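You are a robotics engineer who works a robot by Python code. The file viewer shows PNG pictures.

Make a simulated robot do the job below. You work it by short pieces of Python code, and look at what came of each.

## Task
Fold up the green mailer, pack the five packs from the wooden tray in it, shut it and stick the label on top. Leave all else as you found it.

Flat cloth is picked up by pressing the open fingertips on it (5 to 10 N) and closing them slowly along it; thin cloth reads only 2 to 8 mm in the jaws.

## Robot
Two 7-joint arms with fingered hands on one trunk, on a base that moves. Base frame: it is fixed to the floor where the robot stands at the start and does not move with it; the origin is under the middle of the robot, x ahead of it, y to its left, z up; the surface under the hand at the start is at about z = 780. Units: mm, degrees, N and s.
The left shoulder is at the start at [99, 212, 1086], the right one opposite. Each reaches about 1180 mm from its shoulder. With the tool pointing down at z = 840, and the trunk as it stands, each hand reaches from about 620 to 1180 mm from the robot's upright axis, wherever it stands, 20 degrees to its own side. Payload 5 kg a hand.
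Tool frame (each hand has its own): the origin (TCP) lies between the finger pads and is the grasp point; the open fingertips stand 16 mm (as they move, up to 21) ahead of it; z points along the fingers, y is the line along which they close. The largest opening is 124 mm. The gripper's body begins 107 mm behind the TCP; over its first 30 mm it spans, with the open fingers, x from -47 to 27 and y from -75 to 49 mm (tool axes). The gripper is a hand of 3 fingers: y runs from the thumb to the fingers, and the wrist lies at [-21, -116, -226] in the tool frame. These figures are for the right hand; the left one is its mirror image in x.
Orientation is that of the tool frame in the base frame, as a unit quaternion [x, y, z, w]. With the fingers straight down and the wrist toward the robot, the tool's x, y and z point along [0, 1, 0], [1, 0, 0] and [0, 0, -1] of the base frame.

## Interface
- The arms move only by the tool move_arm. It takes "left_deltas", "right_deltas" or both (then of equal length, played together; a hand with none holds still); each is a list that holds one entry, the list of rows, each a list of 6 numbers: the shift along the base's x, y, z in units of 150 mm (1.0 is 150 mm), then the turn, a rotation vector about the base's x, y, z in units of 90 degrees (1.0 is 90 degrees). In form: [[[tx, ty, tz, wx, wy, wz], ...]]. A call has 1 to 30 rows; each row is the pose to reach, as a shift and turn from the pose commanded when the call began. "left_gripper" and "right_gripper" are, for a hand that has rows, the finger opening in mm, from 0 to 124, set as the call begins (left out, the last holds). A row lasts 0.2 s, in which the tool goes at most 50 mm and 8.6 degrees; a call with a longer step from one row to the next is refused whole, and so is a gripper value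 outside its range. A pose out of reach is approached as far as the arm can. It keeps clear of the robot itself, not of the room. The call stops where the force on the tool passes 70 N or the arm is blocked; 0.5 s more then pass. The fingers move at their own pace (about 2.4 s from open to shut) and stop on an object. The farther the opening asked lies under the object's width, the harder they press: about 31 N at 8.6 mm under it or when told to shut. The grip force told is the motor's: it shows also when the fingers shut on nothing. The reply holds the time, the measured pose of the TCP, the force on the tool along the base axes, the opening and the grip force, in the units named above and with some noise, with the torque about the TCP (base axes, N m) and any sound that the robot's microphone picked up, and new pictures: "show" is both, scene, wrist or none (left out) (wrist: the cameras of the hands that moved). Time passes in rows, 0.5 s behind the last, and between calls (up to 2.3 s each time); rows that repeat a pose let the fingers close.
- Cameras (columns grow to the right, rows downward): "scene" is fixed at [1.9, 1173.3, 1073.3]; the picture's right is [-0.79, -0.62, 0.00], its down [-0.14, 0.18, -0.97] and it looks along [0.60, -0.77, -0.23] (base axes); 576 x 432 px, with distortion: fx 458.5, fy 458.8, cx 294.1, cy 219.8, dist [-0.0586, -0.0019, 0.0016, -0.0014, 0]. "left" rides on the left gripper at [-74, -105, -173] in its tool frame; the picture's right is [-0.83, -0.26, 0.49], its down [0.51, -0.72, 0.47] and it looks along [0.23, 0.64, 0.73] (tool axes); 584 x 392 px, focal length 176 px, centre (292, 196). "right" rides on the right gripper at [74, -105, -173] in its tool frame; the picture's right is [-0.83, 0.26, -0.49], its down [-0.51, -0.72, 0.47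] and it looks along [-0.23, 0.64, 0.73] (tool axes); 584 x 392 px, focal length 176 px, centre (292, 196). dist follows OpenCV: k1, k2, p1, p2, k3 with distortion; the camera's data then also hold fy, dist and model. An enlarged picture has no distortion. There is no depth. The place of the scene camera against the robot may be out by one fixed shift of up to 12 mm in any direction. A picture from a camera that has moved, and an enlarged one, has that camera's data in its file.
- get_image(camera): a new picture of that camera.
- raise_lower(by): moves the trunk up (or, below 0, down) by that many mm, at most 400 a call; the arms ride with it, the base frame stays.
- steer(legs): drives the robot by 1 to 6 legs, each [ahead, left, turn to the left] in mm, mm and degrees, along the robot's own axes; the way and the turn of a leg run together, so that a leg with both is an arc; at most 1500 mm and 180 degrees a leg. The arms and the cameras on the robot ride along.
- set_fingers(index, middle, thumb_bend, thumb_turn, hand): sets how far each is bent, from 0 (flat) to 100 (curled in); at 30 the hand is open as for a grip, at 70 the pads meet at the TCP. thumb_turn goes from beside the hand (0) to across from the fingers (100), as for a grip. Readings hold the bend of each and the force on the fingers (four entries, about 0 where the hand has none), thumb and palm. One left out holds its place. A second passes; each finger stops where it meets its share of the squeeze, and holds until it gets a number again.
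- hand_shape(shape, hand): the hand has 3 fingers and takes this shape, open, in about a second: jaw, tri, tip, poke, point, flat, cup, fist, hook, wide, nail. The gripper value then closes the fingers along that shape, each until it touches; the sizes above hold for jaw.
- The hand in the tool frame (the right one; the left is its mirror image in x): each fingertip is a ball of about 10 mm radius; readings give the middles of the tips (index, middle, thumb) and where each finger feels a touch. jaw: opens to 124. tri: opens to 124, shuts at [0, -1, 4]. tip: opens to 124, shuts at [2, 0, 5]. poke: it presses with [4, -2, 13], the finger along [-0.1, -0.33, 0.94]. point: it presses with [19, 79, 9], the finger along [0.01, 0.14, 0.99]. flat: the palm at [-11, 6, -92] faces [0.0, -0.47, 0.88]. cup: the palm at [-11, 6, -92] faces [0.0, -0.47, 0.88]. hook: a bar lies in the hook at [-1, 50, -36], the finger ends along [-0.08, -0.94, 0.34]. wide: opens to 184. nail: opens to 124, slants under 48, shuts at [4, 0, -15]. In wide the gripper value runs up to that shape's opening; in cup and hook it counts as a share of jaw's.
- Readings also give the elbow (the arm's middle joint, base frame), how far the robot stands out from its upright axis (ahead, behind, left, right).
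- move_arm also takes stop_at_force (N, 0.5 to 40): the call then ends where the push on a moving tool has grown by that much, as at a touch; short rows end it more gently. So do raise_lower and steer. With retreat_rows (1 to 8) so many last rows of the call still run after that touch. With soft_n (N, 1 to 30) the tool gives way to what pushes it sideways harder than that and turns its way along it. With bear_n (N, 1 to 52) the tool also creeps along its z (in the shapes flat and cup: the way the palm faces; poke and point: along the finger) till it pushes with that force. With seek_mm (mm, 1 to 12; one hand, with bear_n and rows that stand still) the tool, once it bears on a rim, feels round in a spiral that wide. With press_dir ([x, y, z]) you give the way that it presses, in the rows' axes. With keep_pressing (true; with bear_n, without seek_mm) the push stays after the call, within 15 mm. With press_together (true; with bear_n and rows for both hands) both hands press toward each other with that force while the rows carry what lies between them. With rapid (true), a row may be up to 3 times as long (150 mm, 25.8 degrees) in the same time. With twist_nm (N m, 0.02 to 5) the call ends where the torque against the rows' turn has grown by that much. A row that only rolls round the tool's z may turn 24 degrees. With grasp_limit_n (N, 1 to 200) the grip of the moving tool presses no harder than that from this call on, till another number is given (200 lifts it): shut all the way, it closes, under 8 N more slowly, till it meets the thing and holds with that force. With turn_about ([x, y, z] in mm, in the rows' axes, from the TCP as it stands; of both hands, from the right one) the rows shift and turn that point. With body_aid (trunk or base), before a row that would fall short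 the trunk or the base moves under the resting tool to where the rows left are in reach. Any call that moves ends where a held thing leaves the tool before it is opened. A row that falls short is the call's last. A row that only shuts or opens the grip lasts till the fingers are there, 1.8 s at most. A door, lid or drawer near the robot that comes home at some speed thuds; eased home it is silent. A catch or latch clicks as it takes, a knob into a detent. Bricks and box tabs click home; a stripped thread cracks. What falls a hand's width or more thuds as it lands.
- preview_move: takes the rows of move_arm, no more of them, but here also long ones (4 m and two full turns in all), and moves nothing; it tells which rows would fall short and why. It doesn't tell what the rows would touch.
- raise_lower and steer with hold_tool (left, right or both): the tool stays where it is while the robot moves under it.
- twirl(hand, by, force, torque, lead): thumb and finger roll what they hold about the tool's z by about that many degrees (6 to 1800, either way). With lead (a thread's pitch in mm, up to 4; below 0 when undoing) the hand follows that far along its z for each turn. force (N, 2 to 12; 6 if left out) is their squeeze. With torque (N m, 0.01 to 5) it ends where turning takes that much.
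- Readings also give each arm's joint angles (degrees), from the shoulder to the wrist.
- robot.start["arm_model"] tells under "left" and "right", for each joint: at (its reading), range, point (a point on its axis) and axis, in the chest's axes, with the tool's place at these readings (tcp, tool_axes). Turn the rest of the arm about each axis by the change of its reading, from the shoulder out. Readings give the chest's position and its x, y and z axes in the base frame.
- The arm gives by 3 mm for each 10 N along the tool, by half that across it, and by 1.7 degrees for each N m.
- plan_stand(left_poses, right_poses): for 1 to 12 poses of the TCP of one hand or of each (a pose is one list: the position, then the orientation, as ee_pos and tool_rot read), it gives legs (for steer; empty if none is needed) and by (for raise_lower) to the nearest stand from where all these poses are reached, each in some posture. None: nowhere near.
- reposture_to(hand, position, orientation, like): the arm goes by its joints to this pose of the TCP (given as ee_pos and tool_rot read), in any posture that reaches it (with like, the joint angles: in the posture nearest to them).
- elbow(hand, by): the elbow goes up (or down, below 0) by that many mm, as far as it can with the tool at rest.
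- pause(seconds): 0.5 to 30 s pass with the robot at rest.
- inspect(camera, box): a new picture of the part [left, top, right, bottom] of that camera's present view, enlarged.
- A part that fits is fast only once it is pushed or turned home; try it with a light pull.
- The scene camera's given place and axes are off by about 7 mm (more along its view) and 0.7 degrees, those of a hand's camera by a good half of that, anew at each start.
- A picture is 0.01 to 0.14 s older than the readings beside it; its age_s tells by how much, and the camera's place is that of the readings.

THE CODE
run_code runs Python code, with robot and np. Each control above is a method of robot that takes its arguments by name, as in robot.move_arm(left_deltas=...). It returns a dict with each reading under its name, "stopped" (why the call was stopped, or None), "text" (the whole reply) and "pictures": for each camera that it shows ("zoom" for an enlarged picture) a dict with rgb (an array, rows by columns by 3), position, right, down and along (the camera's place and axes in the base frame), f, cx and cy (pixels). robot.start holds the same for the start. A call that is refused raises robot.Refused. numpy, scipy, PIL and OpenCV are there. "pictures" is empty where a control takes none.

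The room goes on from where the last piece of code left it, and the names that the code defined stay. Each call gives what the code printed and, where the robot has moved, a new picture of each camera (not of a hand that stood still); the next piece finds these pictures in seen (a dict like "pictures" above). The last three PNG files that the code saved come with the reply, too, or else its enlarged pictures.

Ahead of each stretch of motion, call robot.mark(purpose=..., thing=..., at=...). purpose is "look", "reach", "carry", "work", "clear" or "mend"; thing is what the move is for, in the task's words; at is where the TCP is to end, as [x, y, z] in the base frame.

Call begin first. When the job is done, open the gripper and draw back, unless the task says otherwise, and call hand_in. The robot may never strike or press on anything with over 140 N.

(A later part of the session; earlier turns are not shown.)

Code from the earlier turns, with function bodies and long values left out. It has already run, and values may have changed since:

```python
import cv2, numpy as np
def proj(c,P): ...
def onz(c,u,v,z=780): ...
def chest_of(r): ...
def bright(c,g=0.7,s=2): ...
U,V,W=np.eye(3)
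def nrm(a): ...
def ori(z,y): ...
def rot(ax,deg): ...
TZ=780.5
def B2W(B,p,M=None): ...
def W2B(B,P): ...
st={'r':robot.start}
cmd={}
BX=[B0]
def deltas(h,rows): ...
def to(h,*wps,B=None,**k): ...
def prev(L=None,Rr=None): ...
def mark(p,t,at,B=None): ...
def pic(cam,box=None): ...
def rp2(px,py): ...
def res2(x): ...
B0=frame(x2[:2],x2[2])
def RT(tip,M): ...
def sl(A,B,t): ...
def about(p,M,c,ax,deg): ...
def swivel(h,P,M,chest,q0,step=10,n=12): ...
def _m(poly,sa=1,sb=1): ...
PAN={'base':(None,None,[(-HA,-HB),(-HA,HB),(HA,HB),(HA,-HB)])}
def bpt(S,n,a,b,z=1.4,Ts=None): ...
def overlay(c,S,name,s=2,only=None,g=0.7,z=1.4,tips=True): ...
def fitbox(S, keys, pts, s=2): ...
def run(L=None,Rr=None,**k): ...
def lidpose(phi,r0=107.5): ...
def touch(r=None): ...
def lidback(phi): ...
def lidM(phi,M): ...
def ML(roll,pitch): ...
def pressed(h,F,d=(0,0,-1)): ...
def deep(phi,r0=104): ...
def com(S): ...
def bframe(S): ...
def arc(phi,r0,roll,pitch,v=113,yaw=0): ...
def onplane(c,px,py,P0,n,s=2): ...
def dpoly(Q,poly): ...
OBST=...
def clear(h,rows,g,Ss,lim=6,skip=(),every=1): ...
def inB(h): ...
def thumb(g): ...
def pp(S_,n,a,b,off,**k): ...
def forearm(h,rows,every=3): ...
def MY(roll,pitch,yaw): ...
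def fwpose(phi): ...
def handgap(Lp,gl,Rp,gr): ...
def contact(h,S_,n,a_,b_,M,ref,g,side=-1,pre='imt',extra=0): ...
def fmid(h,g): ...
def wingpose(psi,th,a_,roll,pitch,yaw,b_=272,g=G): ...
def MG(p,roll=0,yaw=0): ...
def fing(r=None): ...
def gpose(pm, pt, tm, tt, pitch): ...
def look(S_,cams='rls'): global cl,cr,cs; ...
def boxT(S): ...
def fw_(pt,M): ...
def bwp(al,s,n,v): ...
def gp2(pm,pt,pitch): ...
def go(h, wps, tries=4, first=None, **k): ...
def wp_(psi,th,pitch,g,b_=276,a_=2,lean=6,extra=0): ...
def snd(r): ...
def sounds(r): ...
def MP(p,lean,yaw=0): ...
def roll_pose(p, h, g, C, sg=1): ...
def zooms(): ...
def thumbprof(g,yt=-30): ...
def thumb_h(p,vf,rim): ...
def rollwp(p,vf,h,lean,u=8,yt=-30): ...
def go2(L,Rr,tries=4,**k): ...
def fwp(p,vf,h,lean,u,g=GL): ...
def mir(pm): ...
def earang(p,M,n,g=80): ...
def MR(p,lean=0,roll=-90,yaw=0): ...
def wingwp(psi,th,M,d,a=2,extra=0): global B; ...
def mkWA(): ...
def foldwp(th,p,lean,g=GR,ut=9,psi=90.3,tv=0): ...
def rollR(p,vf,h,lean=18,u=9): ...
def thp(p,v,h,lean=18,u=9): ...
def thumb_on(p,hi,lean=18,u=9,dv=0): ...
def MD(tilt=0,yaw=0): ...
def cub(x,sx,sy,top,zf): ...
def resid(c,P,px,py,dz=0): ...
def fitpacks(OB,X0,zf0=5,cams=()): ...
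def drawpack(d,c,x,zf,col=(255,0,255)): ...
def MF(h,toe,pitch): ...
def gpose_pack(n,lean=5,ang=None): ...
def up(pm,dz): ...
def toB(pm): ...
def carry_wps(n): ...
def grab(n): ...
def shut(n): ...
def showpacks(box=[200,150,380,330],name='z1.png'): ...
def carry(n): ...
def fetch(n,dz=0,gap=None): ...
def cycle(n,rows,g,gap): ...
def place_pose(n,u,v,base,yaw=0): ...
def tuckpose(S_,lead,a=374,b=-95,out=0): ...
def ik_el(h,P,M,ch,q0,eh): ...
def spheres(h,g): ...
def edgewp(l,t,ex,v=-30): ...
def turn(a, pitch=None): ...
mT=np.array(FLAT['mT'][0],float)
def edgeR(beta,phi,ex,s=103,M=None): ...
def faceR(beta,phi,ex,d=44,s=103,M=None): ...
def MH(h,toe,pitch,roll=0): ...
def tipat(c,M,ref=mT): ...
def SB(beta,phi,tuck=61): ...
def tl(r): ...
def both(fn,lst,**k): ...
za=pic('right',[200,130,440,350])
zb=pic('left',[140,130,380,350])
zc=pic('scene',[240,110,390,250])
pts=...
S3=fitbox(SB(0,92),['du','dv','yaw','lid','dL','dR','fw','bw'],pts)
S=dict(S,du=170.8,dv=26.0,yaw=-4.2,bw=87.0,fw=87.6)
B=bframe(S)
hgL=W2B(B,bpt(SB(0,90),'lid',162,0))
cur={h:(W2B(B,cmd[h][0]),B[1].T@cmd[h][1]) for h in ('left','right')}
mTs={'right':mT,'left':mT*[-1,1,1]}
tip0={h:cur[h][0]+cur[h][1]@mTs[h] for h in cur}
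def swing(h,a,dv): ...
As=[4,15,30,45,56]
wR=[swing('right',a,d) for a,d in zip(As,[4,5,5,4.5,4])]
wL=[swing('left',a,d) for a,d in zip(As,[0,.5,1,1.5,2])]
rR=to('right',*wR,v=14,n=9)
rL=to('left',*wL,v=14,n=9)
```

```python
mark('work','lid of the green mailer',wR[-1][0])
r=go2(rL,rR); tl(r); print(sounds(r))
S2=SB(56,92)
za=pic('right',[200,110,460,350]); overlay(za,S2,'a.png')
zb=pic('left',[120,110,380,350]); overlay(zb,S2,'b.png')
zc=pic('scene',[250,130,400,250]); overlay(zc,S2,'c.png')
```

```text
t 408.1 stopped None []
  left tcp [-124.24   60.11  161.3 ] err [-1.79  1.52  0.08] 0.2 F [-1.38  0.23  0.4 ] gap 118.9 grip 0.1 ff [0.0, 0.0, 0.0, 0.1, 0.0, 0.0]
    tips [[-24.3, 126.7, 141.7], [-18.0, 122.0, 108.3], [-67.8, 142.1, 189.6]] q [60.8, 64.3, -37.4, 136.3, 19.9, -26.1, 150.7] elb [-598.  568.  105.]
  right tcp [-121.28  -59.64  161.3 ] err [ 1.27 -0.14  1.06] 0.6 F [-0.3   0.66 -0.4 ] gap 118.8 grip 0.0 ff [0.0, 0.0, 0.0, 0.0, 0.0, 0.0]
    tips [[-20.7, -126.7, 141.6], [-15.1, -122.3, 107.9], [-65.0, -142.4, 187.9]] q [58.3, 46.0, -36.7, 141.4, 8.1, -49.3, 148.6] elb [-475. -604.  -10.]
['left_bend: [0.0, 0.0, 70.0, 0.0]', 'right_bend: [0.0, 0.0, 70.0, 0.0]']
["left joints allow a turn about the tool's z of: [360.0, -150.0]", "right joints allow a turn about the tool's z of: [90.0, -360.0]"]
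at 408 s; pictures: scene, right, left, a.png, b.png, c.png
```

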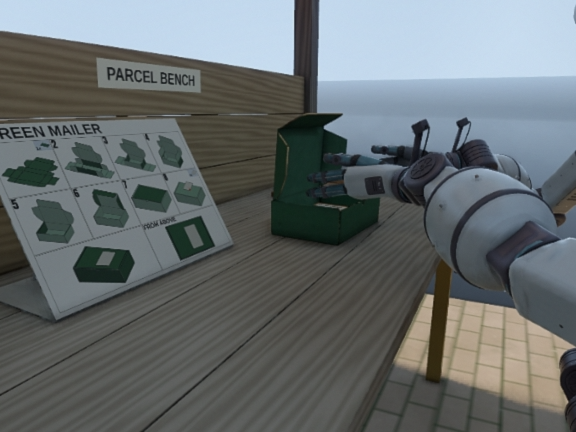

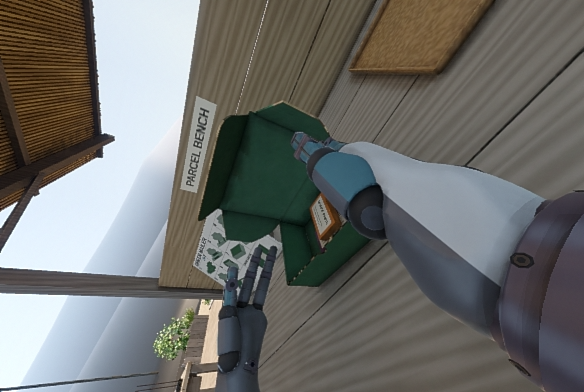

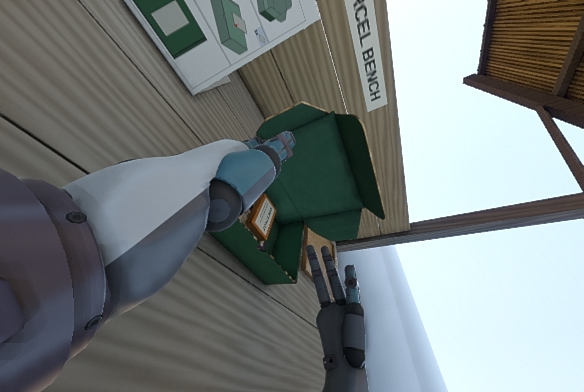

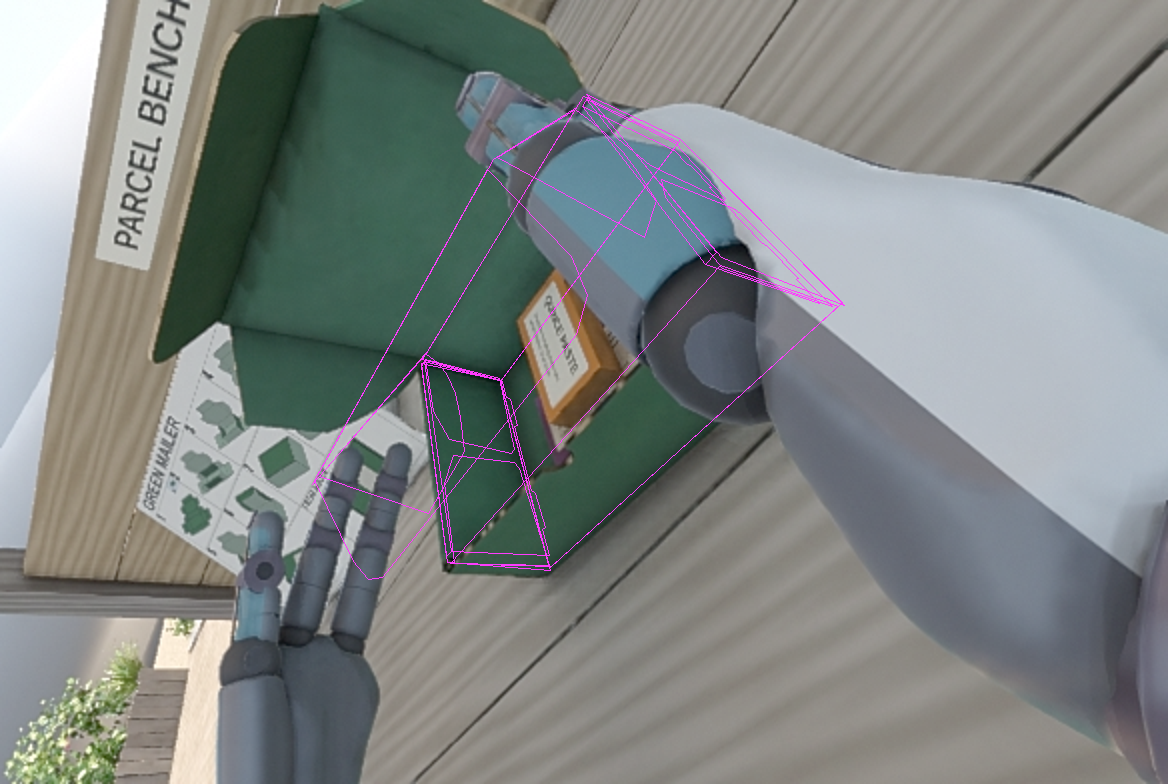

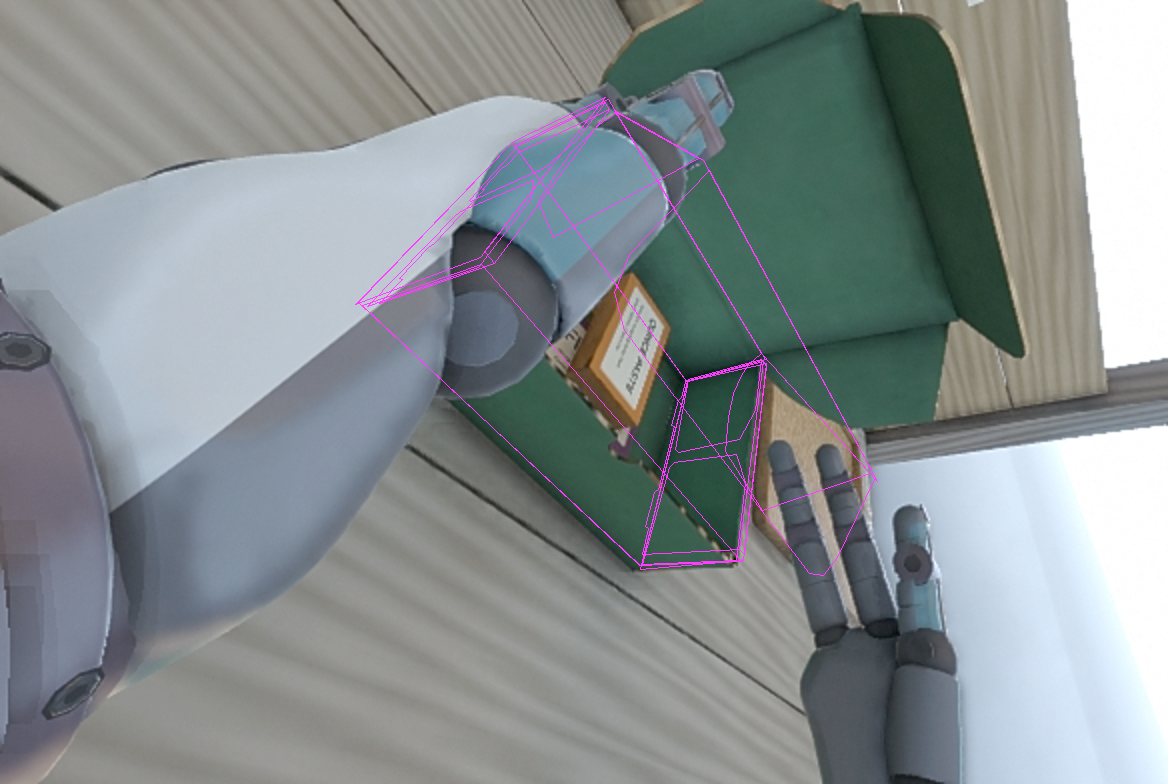

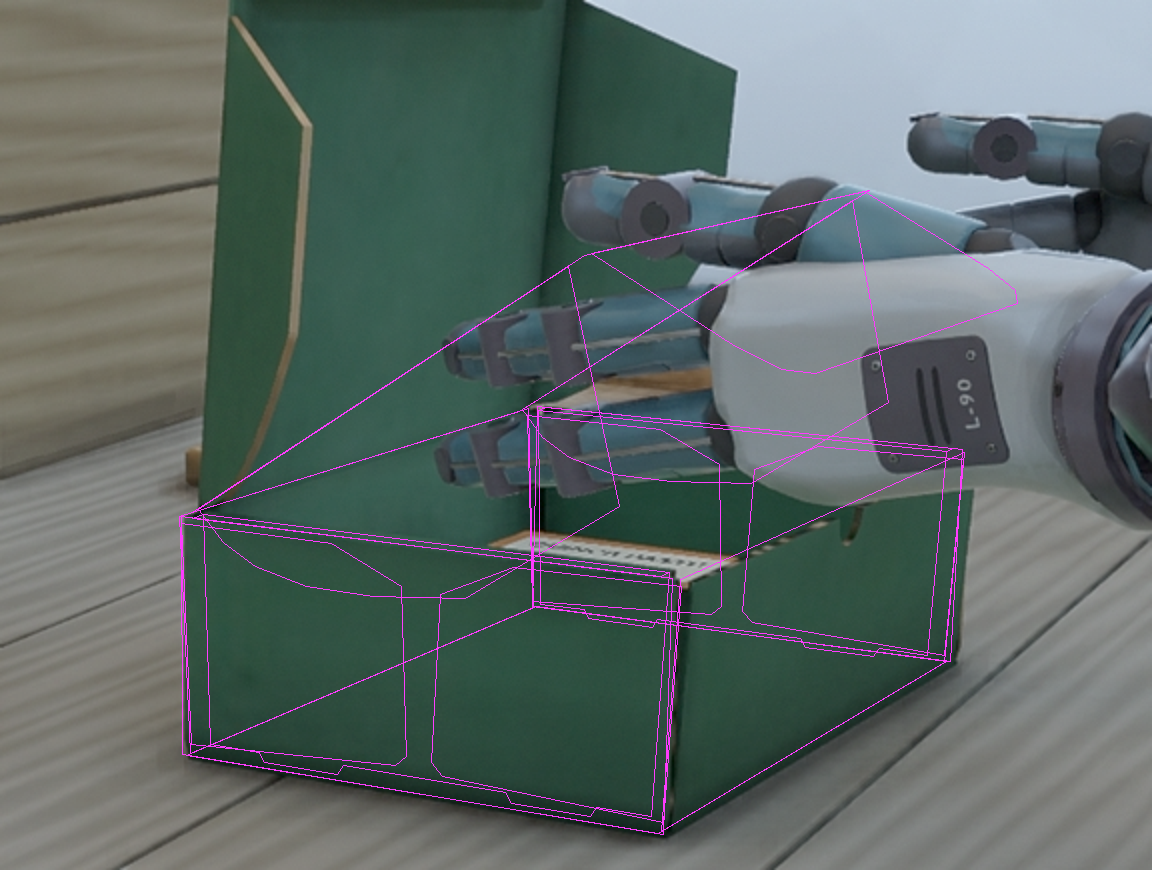

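```python
za=pic('right',[180,90,440,310]); zb=pic('left',[144,90,404,310]); zc=pic('scene',[255,105,395,250])
for z,n in ((za,'a.png'),(zb,'b.png'),(zc,'c.png')): bright(z,0.6,2).save(n)
```

```text
at 408 s; pictures: a.png, b.png, c.png
```

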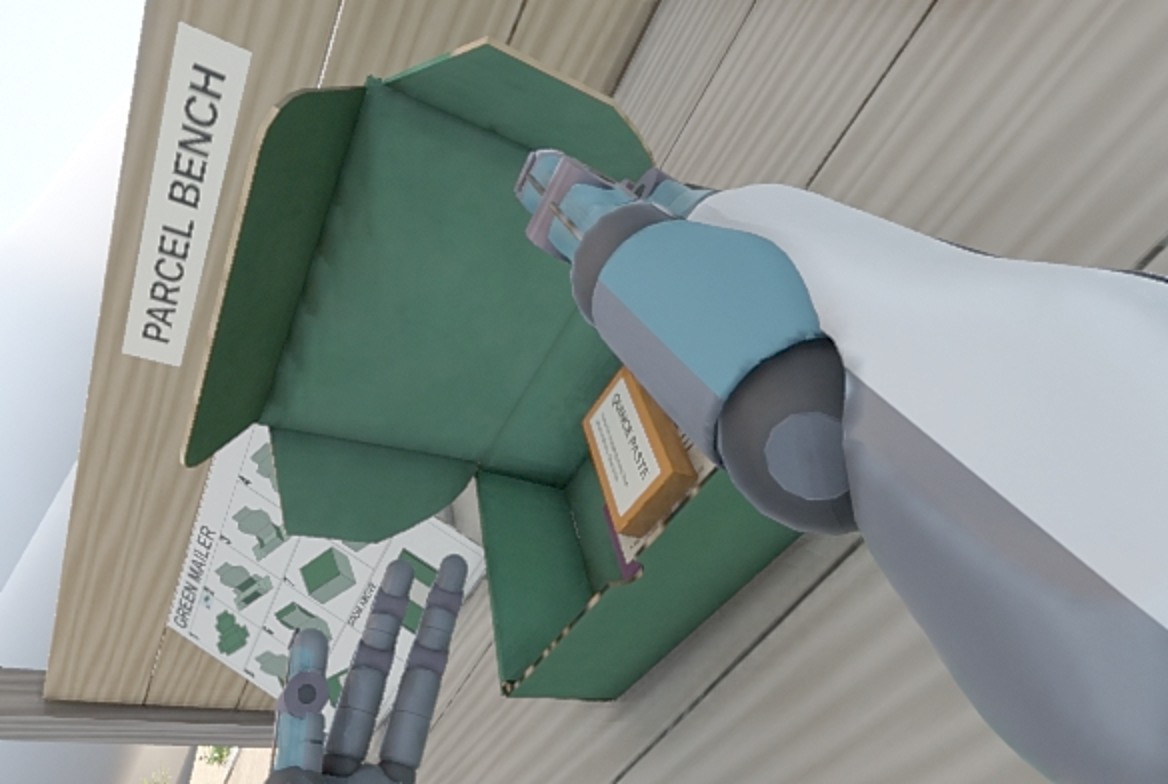

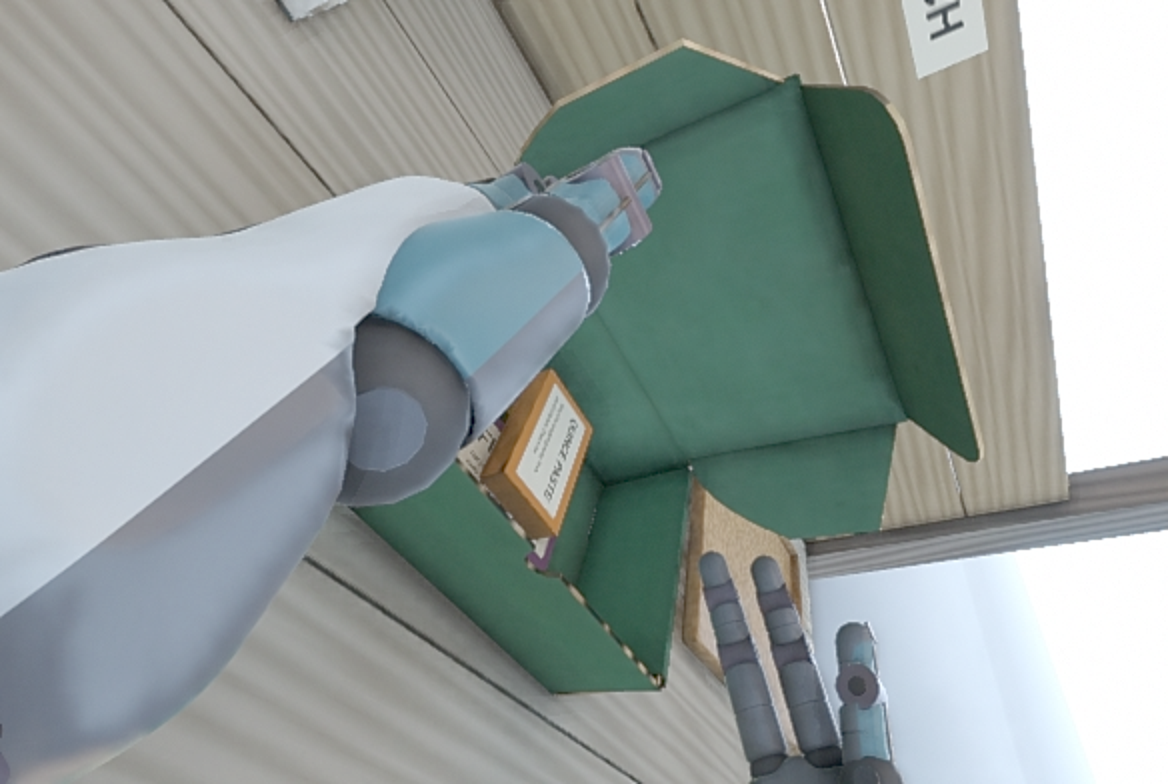

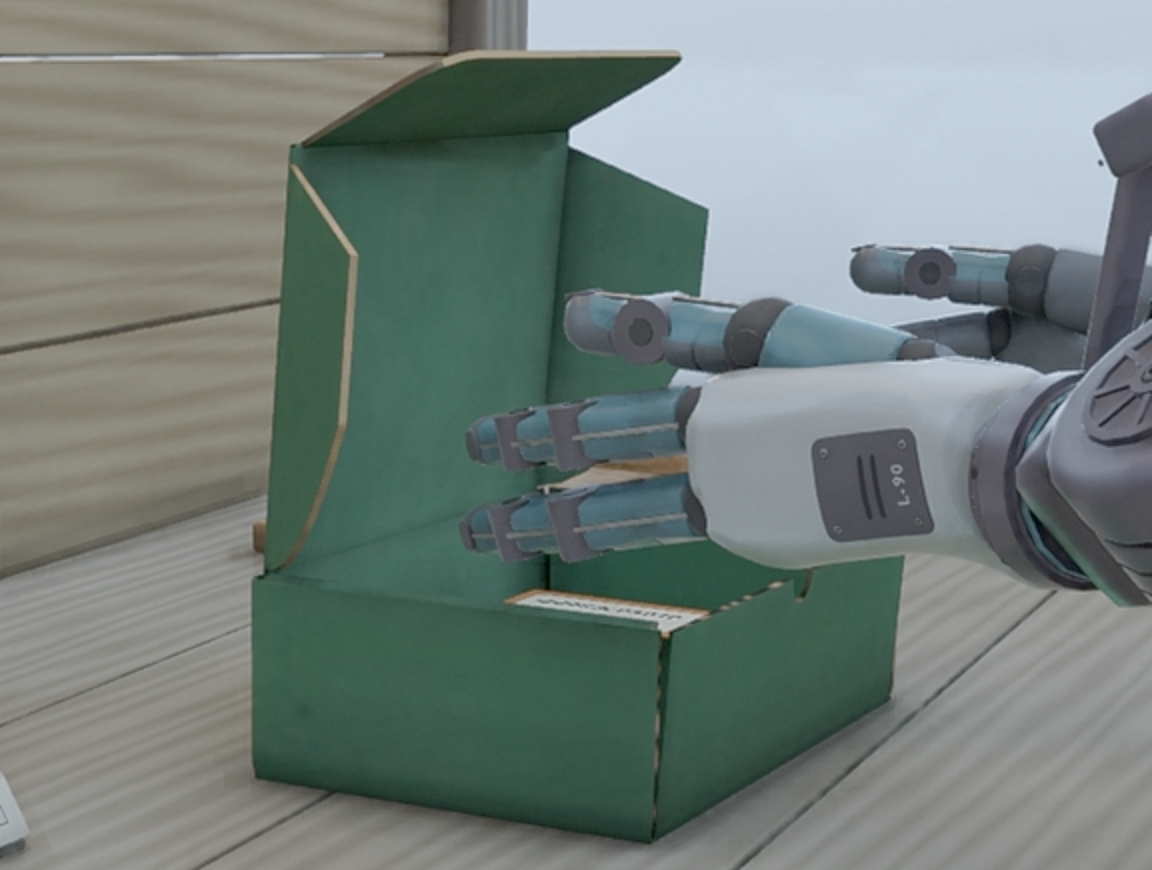

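```python
pts=[(za,'dL',295.3,185.6,287,535),(za,'dL',233.2,185.6,380,541),(za,'dL',320,116.5,270,427),(za,'oL',-85.4,206.5,504,693),(za,'base',-83.7,127.8,616,698),(za,'dR',295.3,-185.6,488,40),(za,'dR',233.2,-185.6,612,102),(za,'lid',327,-117.4,371,77),
(zb,'dR',295.3,-185.6,880,531),(zb,'dR',233.2,-185.6,790,538),(zb,'dR',320,-116.5,895,425),(zb,'oR',-85.4,-206.5,664,685),(zb,'base',-83.7,-127.8,555,693),(zb,'dL',295.3,185.6,684,42),(zb,'dL',233.2,185.6,557,104),(zb,'lid',327,117.4,797,75),
(zc,'dL',233.2,185.6,342,425),(zc,'dL',295.3,185.6,354,256),(zc,'dR',295.3,-185.6,707,209),(zc,'lid',327,117.4,293,147),(zc,'oL',85.4,206.5,253,579),(zc,'oL',-85.4,206.5,660,631),(zc,'base',85.4,127.8,256,775),(zc,'base',-83.7,127.8,652,839),(zc,'base',-83.7,-127.8,890,697),(zc,'fw',-162,125.5,668,635),(zc,'tuck',399.5,-93,680,56),(zc,'tuck',399.5,93,468,57)]
S3=fitbox(SB(4,50),['du','dv','yaw','lid','dL','dR','fw','bw','tuck'],pts)
S4=fitbox(SB(4,50),['du','dv','yaw','lid','dL','dR'],pts[:16])
print(S['du'],S['dv'],S['yaw'])
overlay(za,S3,'a.png');overlay(zb,S3,'b.png');overlay(zc,S3,'c.png')
```

```text
{'du': np.float64(167.2), 'dv': np.float64(29.5), 'yaw': np.float64(-4.5), 'lid': np.float64(9.4), 'dL': np.float64(52.7), 'dR': np.float64(49.4), 'fw': np.float64(87.0), 'bw': np.float64(85.5), 'tuck': np.float64(57.0)} res mm [ 2.  -0.1  1.1  1.2  0.3 -1.2  0.4  0.5  0.2  0.5  1.7  0.7  3.1  1.2 -0.3 -0.   2.9 -1.3  2.1 -0.   4.9 -3.5  3.2  1.3  1.   0.5  1.1 -0.6  1.6
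 -0.2  3.1 -2.8 -0.7  2.8  0.1  1.5  0.2  1.5 -1.   0.   0.1  0.6 -0.1  0.4 -1.   1.  -1.5  1.8 -0.5  1.6  0.1 -0.7  0.5 -0.8  2.6 -0.5]
{'du': np.float64(168.3), 'dv': np.float64(29.9), 'yaw': np.float64(-4.6), 'lid': np.float64(8.1), 'dL': np.float64(52.7), 'dR': np.float64(48.8)} res mm [ 1.7  0.9  0.9  2.1 -0.1 -0.4 -0.1 -0.7 -0.6 -0.7  1.9  0.8  3.4  1.4 -0.5  0.7  3.2 -0.1  2.3  1.   5.2 -2.5  2.9  0.2  0.8 -0.7  0.8 -0.8  1.2
 -0.3  3.2 -2.9]
170.8 26.0 -4.2
at 408 s; pictures: a.png, b.png, c.png
```

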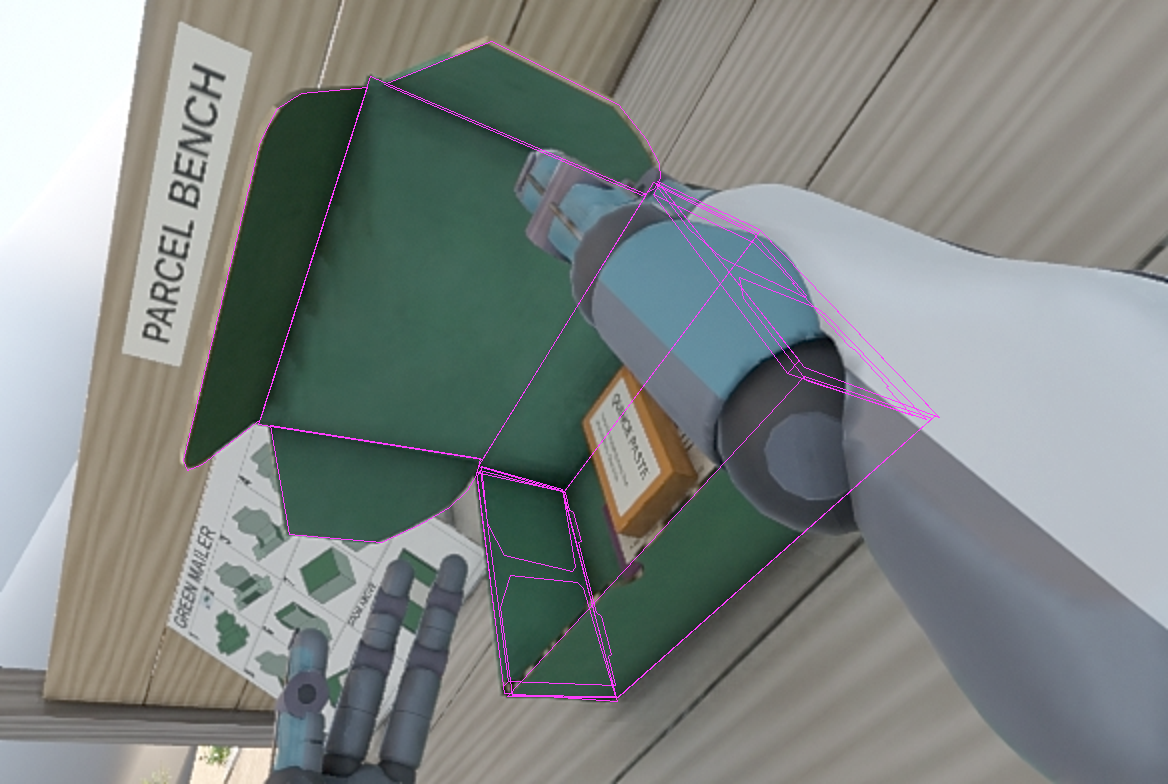

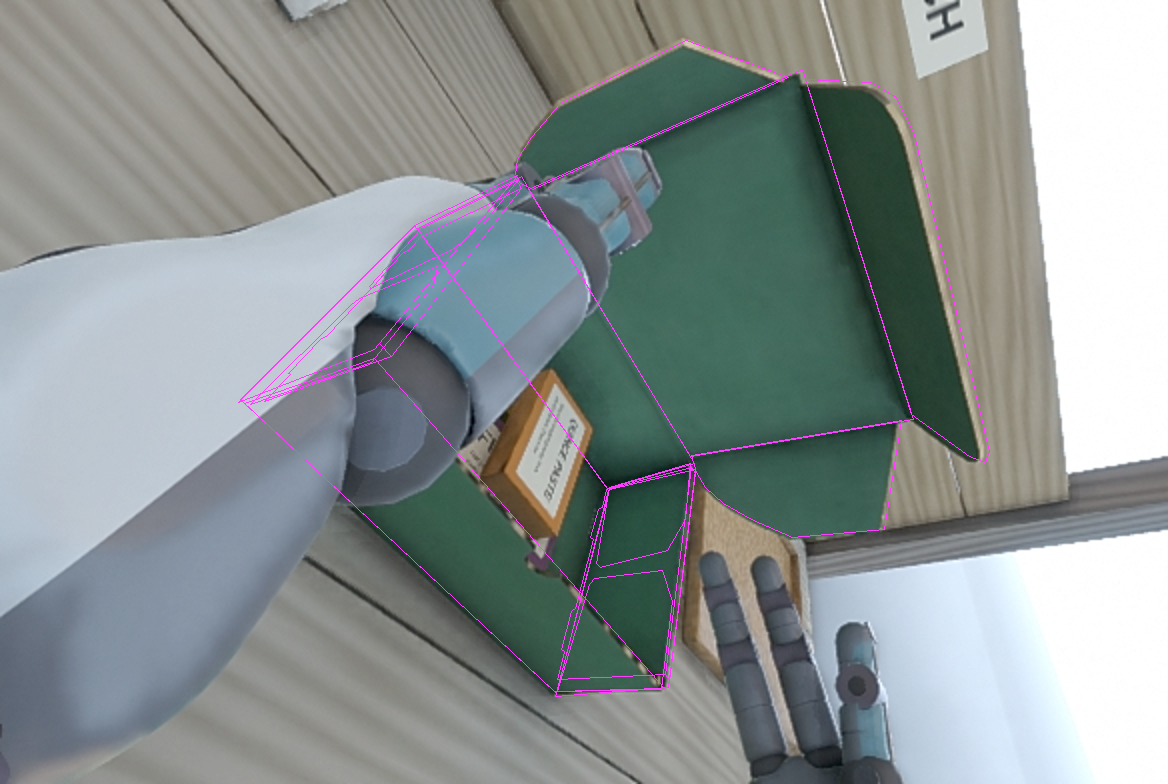

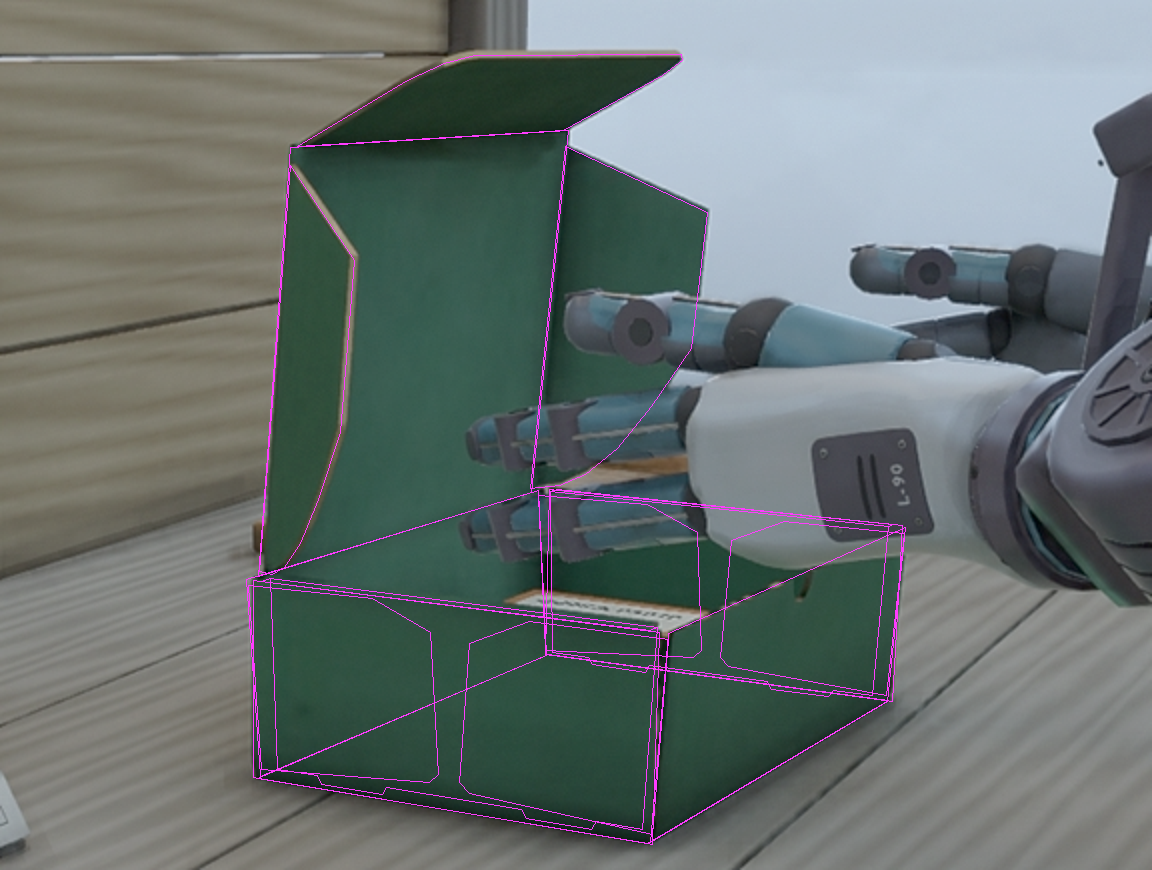

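```python
S=dict(S,du=167.6,dv=29.6,yaw=-4.55,bw=86.0,fw=87.2); BW=S['bw']; B=bframe(S); BX[0]=B
cr=pic('right');cl=pic('left');cs=pic('scene')
def zoomat(cam,c,P,half):
    u,v=proj(c,P); w=half*1.4
    return pic(cam,[int(u-w),int(v-half),int(u+w),int(v+half)])
z1=zoomat('right',cr,B2W(B,[75,122,85]),18); z2=zoomat('left',cl,B2W(B,[75,-122,85]),18); z3=zoomat('scene',cs,B2W(B,[75,122,85]),16)
for z,n in ((z1,'a.png'),(z2,'b.png'),(z3,'c.png')): bright(z,0.5,2).save(n)
```

```text
at 408 s; pictures: a.png, b.png, c.png
```

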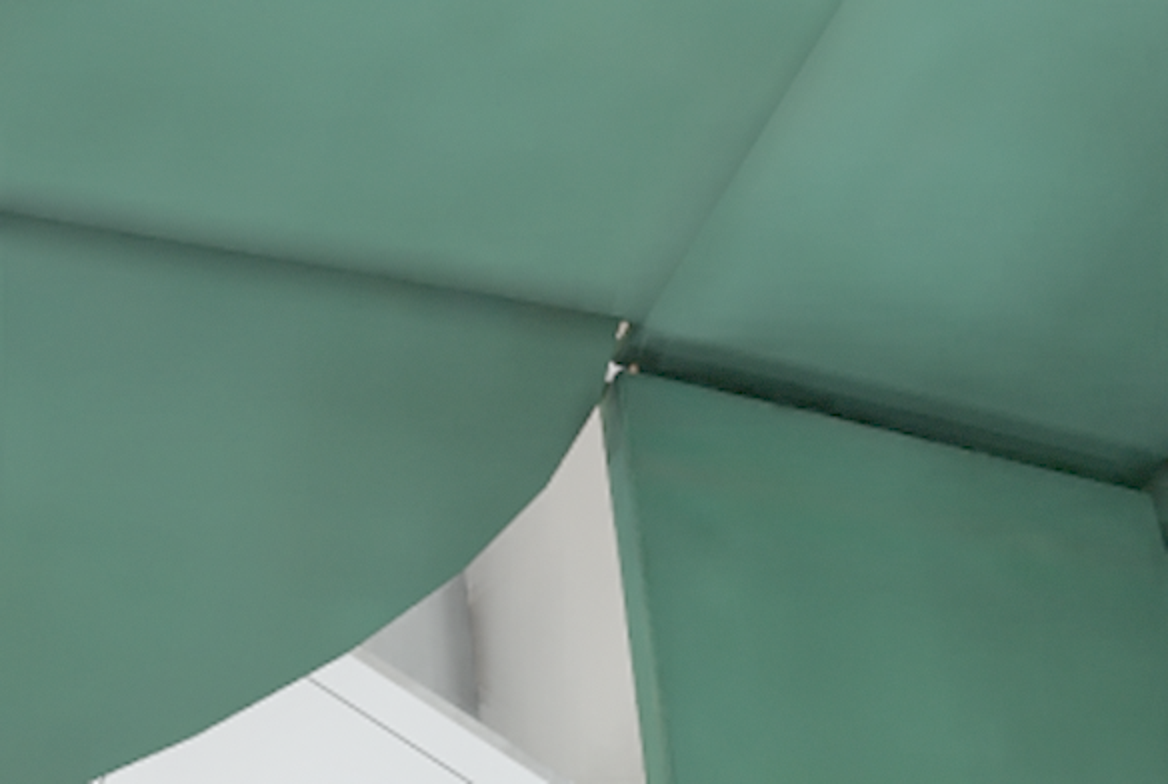

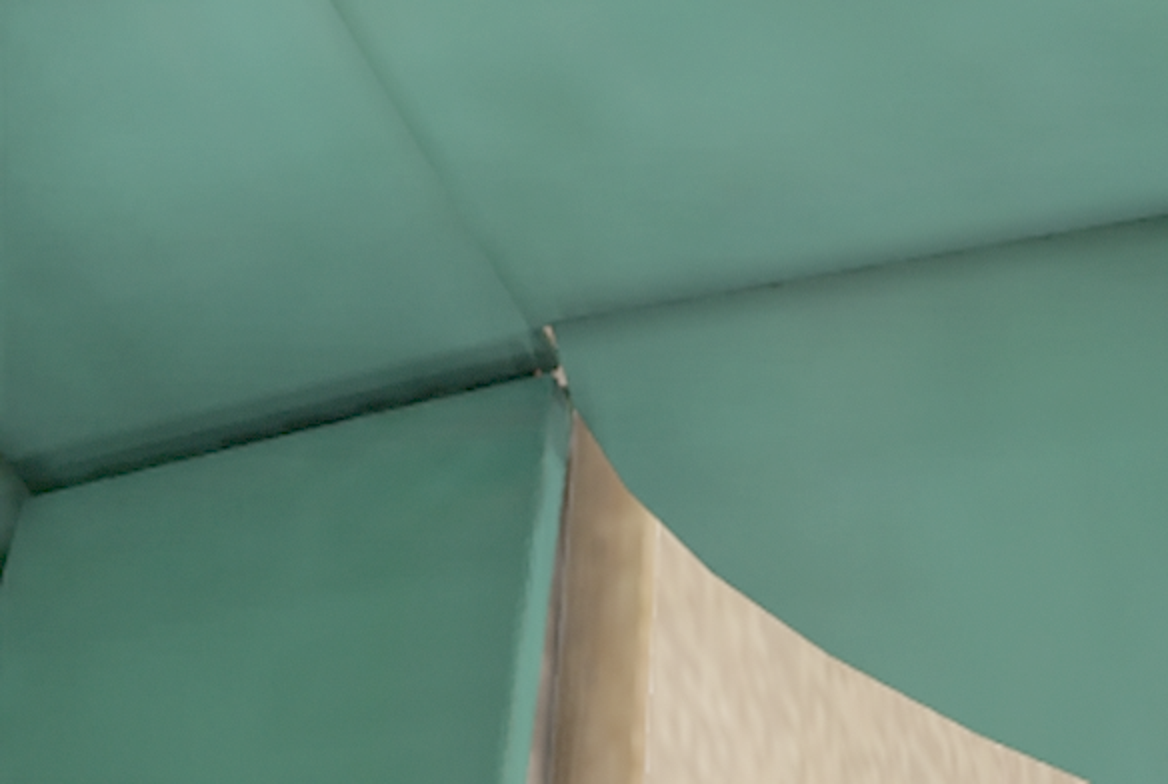

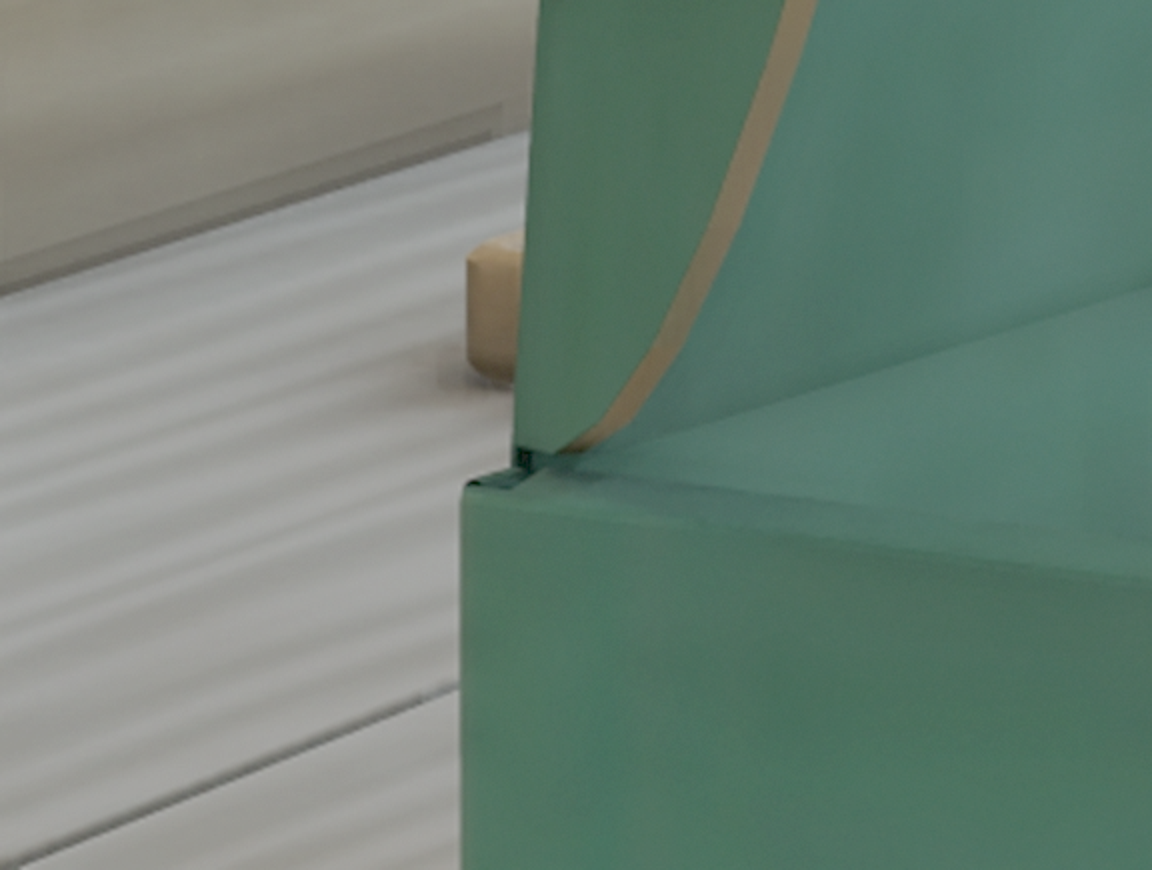

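```python
G=38
nm,P,rr=spheres('right',G); SP={n:p for n,p in zip(nm,P)}
print({k:SP[k].round() for k in nm if len(k)==2})
def MJ(yaw,dive,up_): return rot(V,-up_+1e-9)@rot(U,-dive+1e-9)@rot(W,yaw+1e-9)@ori(V,U)
def SB(beta,phi,tuck=57,phiR=None): return dict(S,lid=beta+90-BW,dL=phi,dR=phi if phiR is None else phiR,tuck=tuck)
def thumbR(beta,phi,ex,d,s,M):
    S_=SB(beta,phi);c=W2B(B,bpt(S_,'dR',162+s,-116.5-d,0.));n=c-W2B(B,bpt(S_,'dR',162+s,-116.5-d,1.))
    return (c+(10-ex)*n-M@SP['tT'],M)
def lidco(P_,beta):
    T=boxT(SB(beta,90))['lid'];q=(B2W(B,P_)-T[:3,3])@T[:3,:3];return np.array([q[0]-162,q[1],q[2]]).round(1)
M1=MJ(20,20,0)
for b,ph,d,M in [(5,53,49,M1),(4,75,45,M1),(2,100,41,M1),(20,100,41,MJ(20,20,12)),(40,100,38,MJ(20,22,22)),(58,100,33,MJ(20,24,30))]:
    p,M=thumbR(b,ph,0,d,118,M)
    print(b,ph,p.round(),'th',lidco(p+M@SP['tT'],b),'i',lidco(p+M@SP['iT'],b),'m',lidco(p+M@SP['mT'],b),'wrist',(p+M@[-21,-116,-226]).round())
```

```text
{'iM': array([ 16.,  38., -92.]), 'iP': array([ 14.,  49., -37.]), 'iD': array([11., 40., -8.]), 'iT': array([ 8., 28.,  5.]), 'mM': array([ -20.,   42., -100.]), 'mP': array([-20.,  60., -40.]), 'mD': array([-18.,  45.,  -7.]), 'mT': array([-16.,  29.,   5.]), 'tB': array([   0.,  -42., -118.]), 'tM': array([  0., -51., -60.]), 'tI': array([  0., -40., -17.]), 'tT': array([  0., -29.,   4.])}
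5 53 [  75. -149.  192.] th [ 118.  -155.1   33.7] i [ 113.8 -133.   -19.8] m [  90.9 -141.3  -17.9] wrist [  44. -393.  259.]
4 75 [  69. -133.  192.] th [ 118.  -139.2   41.9] i [ 114.7 -117.   -11.7] m [  91.8 -125.4  -10.1] wrist [  37. -377.  259.]
2 100 [  71. -115.  194.] th [ 118.  -120.6   43.8] i [116.6 -98.5  -9.9] m [  93.7 -106.8   -9.1] wrist [  40. -359.  260.]
20 100 [  37. -115.  180.] th [ 118.  -120.6   43.8] i [111.  -98.5  -9.5] m [  88.3 -106.8   -6.3] wrist [  -7. -359.  238.]
40 100 [  11. -115.  153.] th [ 118.  -121.1   40.8] i [101.1 -99.  -10.2] m [  79.6 -108.1   -3.2] wrist [ -47. -357.  211.]
58 100 [  -3. -116.  125.] th [ 118.  -122.    35.9] i [ 91.9 -99.9 -11. ] m [  72.2 -109.8   -0.6] wrist [ -72. -355.  181.]
at 408 s; pictures: none, as the robot has not moved
```

```python
from scipy.optimize import brentq
FT=[n for n in nm if n[0] in 'im' and n[1] in 'TDP']
def jawR(beta,phi,ex,s,M,push=1.0):
    def f(d):
        p,_=thumbR(beta,phi,ex,d,s,M);return max(lidco(p+M@SP[n],beta)[2]+rr[nm.index(n)] for n in ('iT','mT'))-push
    d=brentq(f,10,65);return thumbR(beta,phi,ex,d,s,M),d
Mj0=MJ(21,18,10)
foldJ=[thumbR(5,53,-14,50,116,Mj0),thumbR(5,53,0,49,116,Mj0),thumbR(4,75,1.5,45,116,Mj0),jawR(2,100,2.5,116,Mj0,0)[0]]
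swJ=[];bs=[12,24,36,48,58]
for b,u_,dv_ in zip(bs,[16,23,29,34,38],[18,19,20,21,22]):
    pm,d=jawR(b,100,2.5,116,MJ(21,dv_,u_),1.5);swJ.append(pm);p,M=pm
    print(b,round(d,1),p.round(),'th',lidco(p+M@SP['tT'],b),'i',lidco(p+M@SP['iT'],b),'m',lidco(p+M@SP['mT'],b),'wrist',(p+M@[-21,-116,-226]).round())
SsJ=[SB(5,53),SB(5,53),SB(4,75),SB(2,100)]+[SB(b,100) for b in bs]
wl=[B2W(B,*mir(x)) for x in foldJ+swJ]
clear('left',wl,G,SsJ,lim=10)
curL=inB('left'); print(curL[0])
apL=[mir(((-75,-150,185),MJ(-5,12,-3))),mir(((5,-195,198),MJ(15,16,6))),mir(((62,-180,195),Mj0)),mir(foldJ[0])]
rowsL=to('left',*apL,v=35,w=7.5); print(len(rowsL))
clear('left',rowsL,G,SB(5,53,phiR=49),lim=14)
forearm('left',rowsL+wl,every=3)
prev(rowsL+wl,None)
```

```text
12 42.3 [  51. -112.  190.] th [ 116.  -117.9   44.6] i [120.7 -94.9  -8.5] m [  97.5 -102.5  -10.1] wrist [   8. -358.  238.]
24 42.1 [  30. -112.  177.] th [ 116.  -117.9   44.4] i [115.6 -95.   -8.9] m [  92.5 -102.9   -8.5] wrist [ -20. -357.  224.]
36 39.3 [  14. -112.  162.] th [ 116.  -118.4   41.7] i [109.7 -95.4 -11.3] m [  86.9 -103.8   -8.5] wrist [ -42. -357.  207.]
48 35.3 [   4. -113.  144.] th [ 116.  -119.1   37.7] i [102.9 -96.1 -14. ] m [  80.7 -104.9   -8.5] wrist [ -59. -356.  188.]
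58 31.1 [  -2. -114.  129.] th [ 116.  -119.9   33.6] i [ 97.2 -96.9 -16.3] m [  75.9 -106.    -8.5] wrist [ -70. -356.  172.]
0 [263. 183. 196.] card:palm3-42
1 [254. 172. 195.] card:palm3-33 dL:tT+0o
2 [246. 155. 195.] card:palm3-25 lid:iT+1o dL:tT-2o
3 [249. 135. 197.] card:palm3-16 lid:iT-0o dL:tT-3o
4 [227. 137. 190.] card:palm3+1 lid:iT-2o dL:tT-3o
5 [206. 139. 177.] lid:mT-2o dL:tT-3o
6 [191. 140. 162.] lid:mT-2o dL:tT-3o
7 [180. 142. 144.] lid:mT-2o dL:tT-2o
8 [174. 143. 129.] lid:mT-1o dL:tT-2o
[-119.33   54.51  161.22]
10
0 [ 57. 109. 165.] 
1 [ 70. 137. 172.] 
2 [ 86. 162. 179.] 
3 [103. 184. 185.] 
4 [127. 205. 191.] 
5 [158. 220. 196.] 
6 [190. 223. 198.] card:mM+13 dL:iT+13o
7 [223. 213. 196.] card:mM-23
8 [253. 197. 195.] card:palm2-42
9 [263. 183. 196.] card:palm3-42
  forearm 0 105 0.0 [64, 68, -40, 135, 24, -21, 147] [-383, 647, 137]
  forearm 3 108 0.0 [67, 69, -31, 119, 109, -24, 50] [-378, 651, 152]
  forearm 6 83 0.0 [82, 51, -29, 89, 124, -61, 20] [-256, 574, 102]
  forearm 9 -8 0.0 [93, 41, -36, 74, 121, -68, 13] [-171, 511, 121]
  forearm 12 9 0.0 [92, 42, -37, 79, 120, -65, 16] [-179, 514, 114]
  forearm 15 60 0.0 [84, 44, -32, 90, 119, -57, 6] [-218, 530, 80]
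  forearm 18 23 0.0 [73, 46, -27, 97, 119, -50, -10] [-269, 543, 43]
every row is in reach
left fingertips at the last pose, as now bent (base frame): [[695.0, 374.0, 991.0], [723.0, 381.0, 971.0], [634.0, 392.0, 1008.0]]
at 408 s; pictures: scene
```

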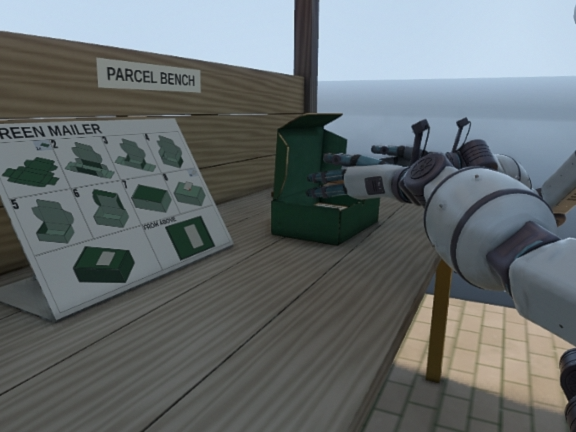

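```python
cs=pic('scene')
a=onz(cs,466/2-.5,492/2-.5,TZ+1); b=onz(cs,108/2-.5,641/2-.5,TZ+1)
e=nrm(b-a); c=onplane(cs,351,238,a,e)
print(W2B(B0,a).round(),W2B(B0,b).round(),W2B(B0,c).round()); print(W2B(B,a).round(),W2B(B,b).round(),W2B(B,c).round())
```

```text
[294. 266.   1.] [322. 682.   1.] [442. 256. 265.]
[108. 246.   1.] [103. 663.   1.] [256. 247. 265.]
at 408 s; pictures: none, as the robot has not moved
```

```python
OBST.pop('card',None)
for i,(h0,h1) in enumerate(((0,50),(50,100),(100,150),(150,200),(200,270))): OBST[f'card{i}']=([290+h0*0.558,252,h0],[490,700,h1])
clear('left',rowsL+wl,G,None,lim=30,every=3)
r=st['r'];q0=np.array(r['left_joint angles']);ch=chest_of(r)
for name,(p,M) in (('now',cmd['left']),('mid',rowsL[3]),('pre',wl[0]),('fold',wl[3]),('end',wl[-1])):
    for eh in (100,250,400):
        q,e,E,Wr=ik_el('left',p,M,ch,q0 if name=='now' else np.array([110,65,-70,95,100,-50,40.]),eh); print(name,eh,q.round(),round(e,1),E.round(),Wr.round())
```

```text
0 [ 57. 109. 165.] 
3 [103. 184. 185.] 
6 [190. 223. 198.] 
9 [263. 183. 196.] card3:mM+20
12 [246. 155. 195.] 
15 [206. 139. 177.] 
18 [174. 143. 129.] 
now 100 [ 60.  64. -36. 136.  21. -27. 149.] 0.0 [-381.  631.  100.] [-120.  280.  167.]
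now 250 [ 78.  70. -58. 136.   4. -25. 172.] 0.6 [-360.  652.  172.] [-120.  280.  168.]
now 400 [ 79.  71. -59. 136.   4. -25. 172.] 1.8 [-359.  653.  176.] [-119.  280.  170.]
mid 100 [ 59.  62. -20. 119. 101. -32.  54.] 0.0 [-379.  630.  100.] [-14. 407. 215.]
mid 250 [101.  77. -73. 119. 138. -13.  26.] 0.0 [-369.  670.  250.] [-14. 407. 215.]
mid 400 [125.  77. -99. 119. 164. -10.   3.] 0.8 [-362.  671.  291.] [-14. 407. 216.]
pre 100 [ 91.  38. -29.  74. 116. -72.  15.] 0.0 [-168.  492.  100.] [246. 431. 248.]
pre 250 [116.  51. -80.  74. 156. -55.  -4.] 0.0 [-177.  563.  250.] [246. 431. 248.]
pre 400 [123.  52. -91.  74. 164. -53.  -9.] 0.6 [-176.  564.  280.] [246. 431. 249.]
fold 100 [ 91.  39. -34.  79. 116. -65.  18.] 0.0 [-171.  496.  100.] [231. 384. 249.]
fold 250 [117.  51. -81.  79. 154. -49.  -2.] 0.0 [-175.  560.  250.] [231. 384. 249.]
fold 400 [124.  51. -93.  79. 164. -47.  -8.] 0.6 [-173.  562.  286.] [231. 384. 250.]
end 100 [ 81.  53. -41.  97. 132. -42. -18.] 0.0 [-267.  580.  100.] [126. 389. 171.]
end 250 [105.  61. -77.  97. 164. -33. -41.] 0.2 [-254.  614.  213.] [126. 389. 172.]
end 400 [106.  61. -78.  97. 164. -33. -41.] 1.1 [-253.  614.  215.] [126. 389. 173.]
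at 408 s; pictures: none, as the robot has not moved
```

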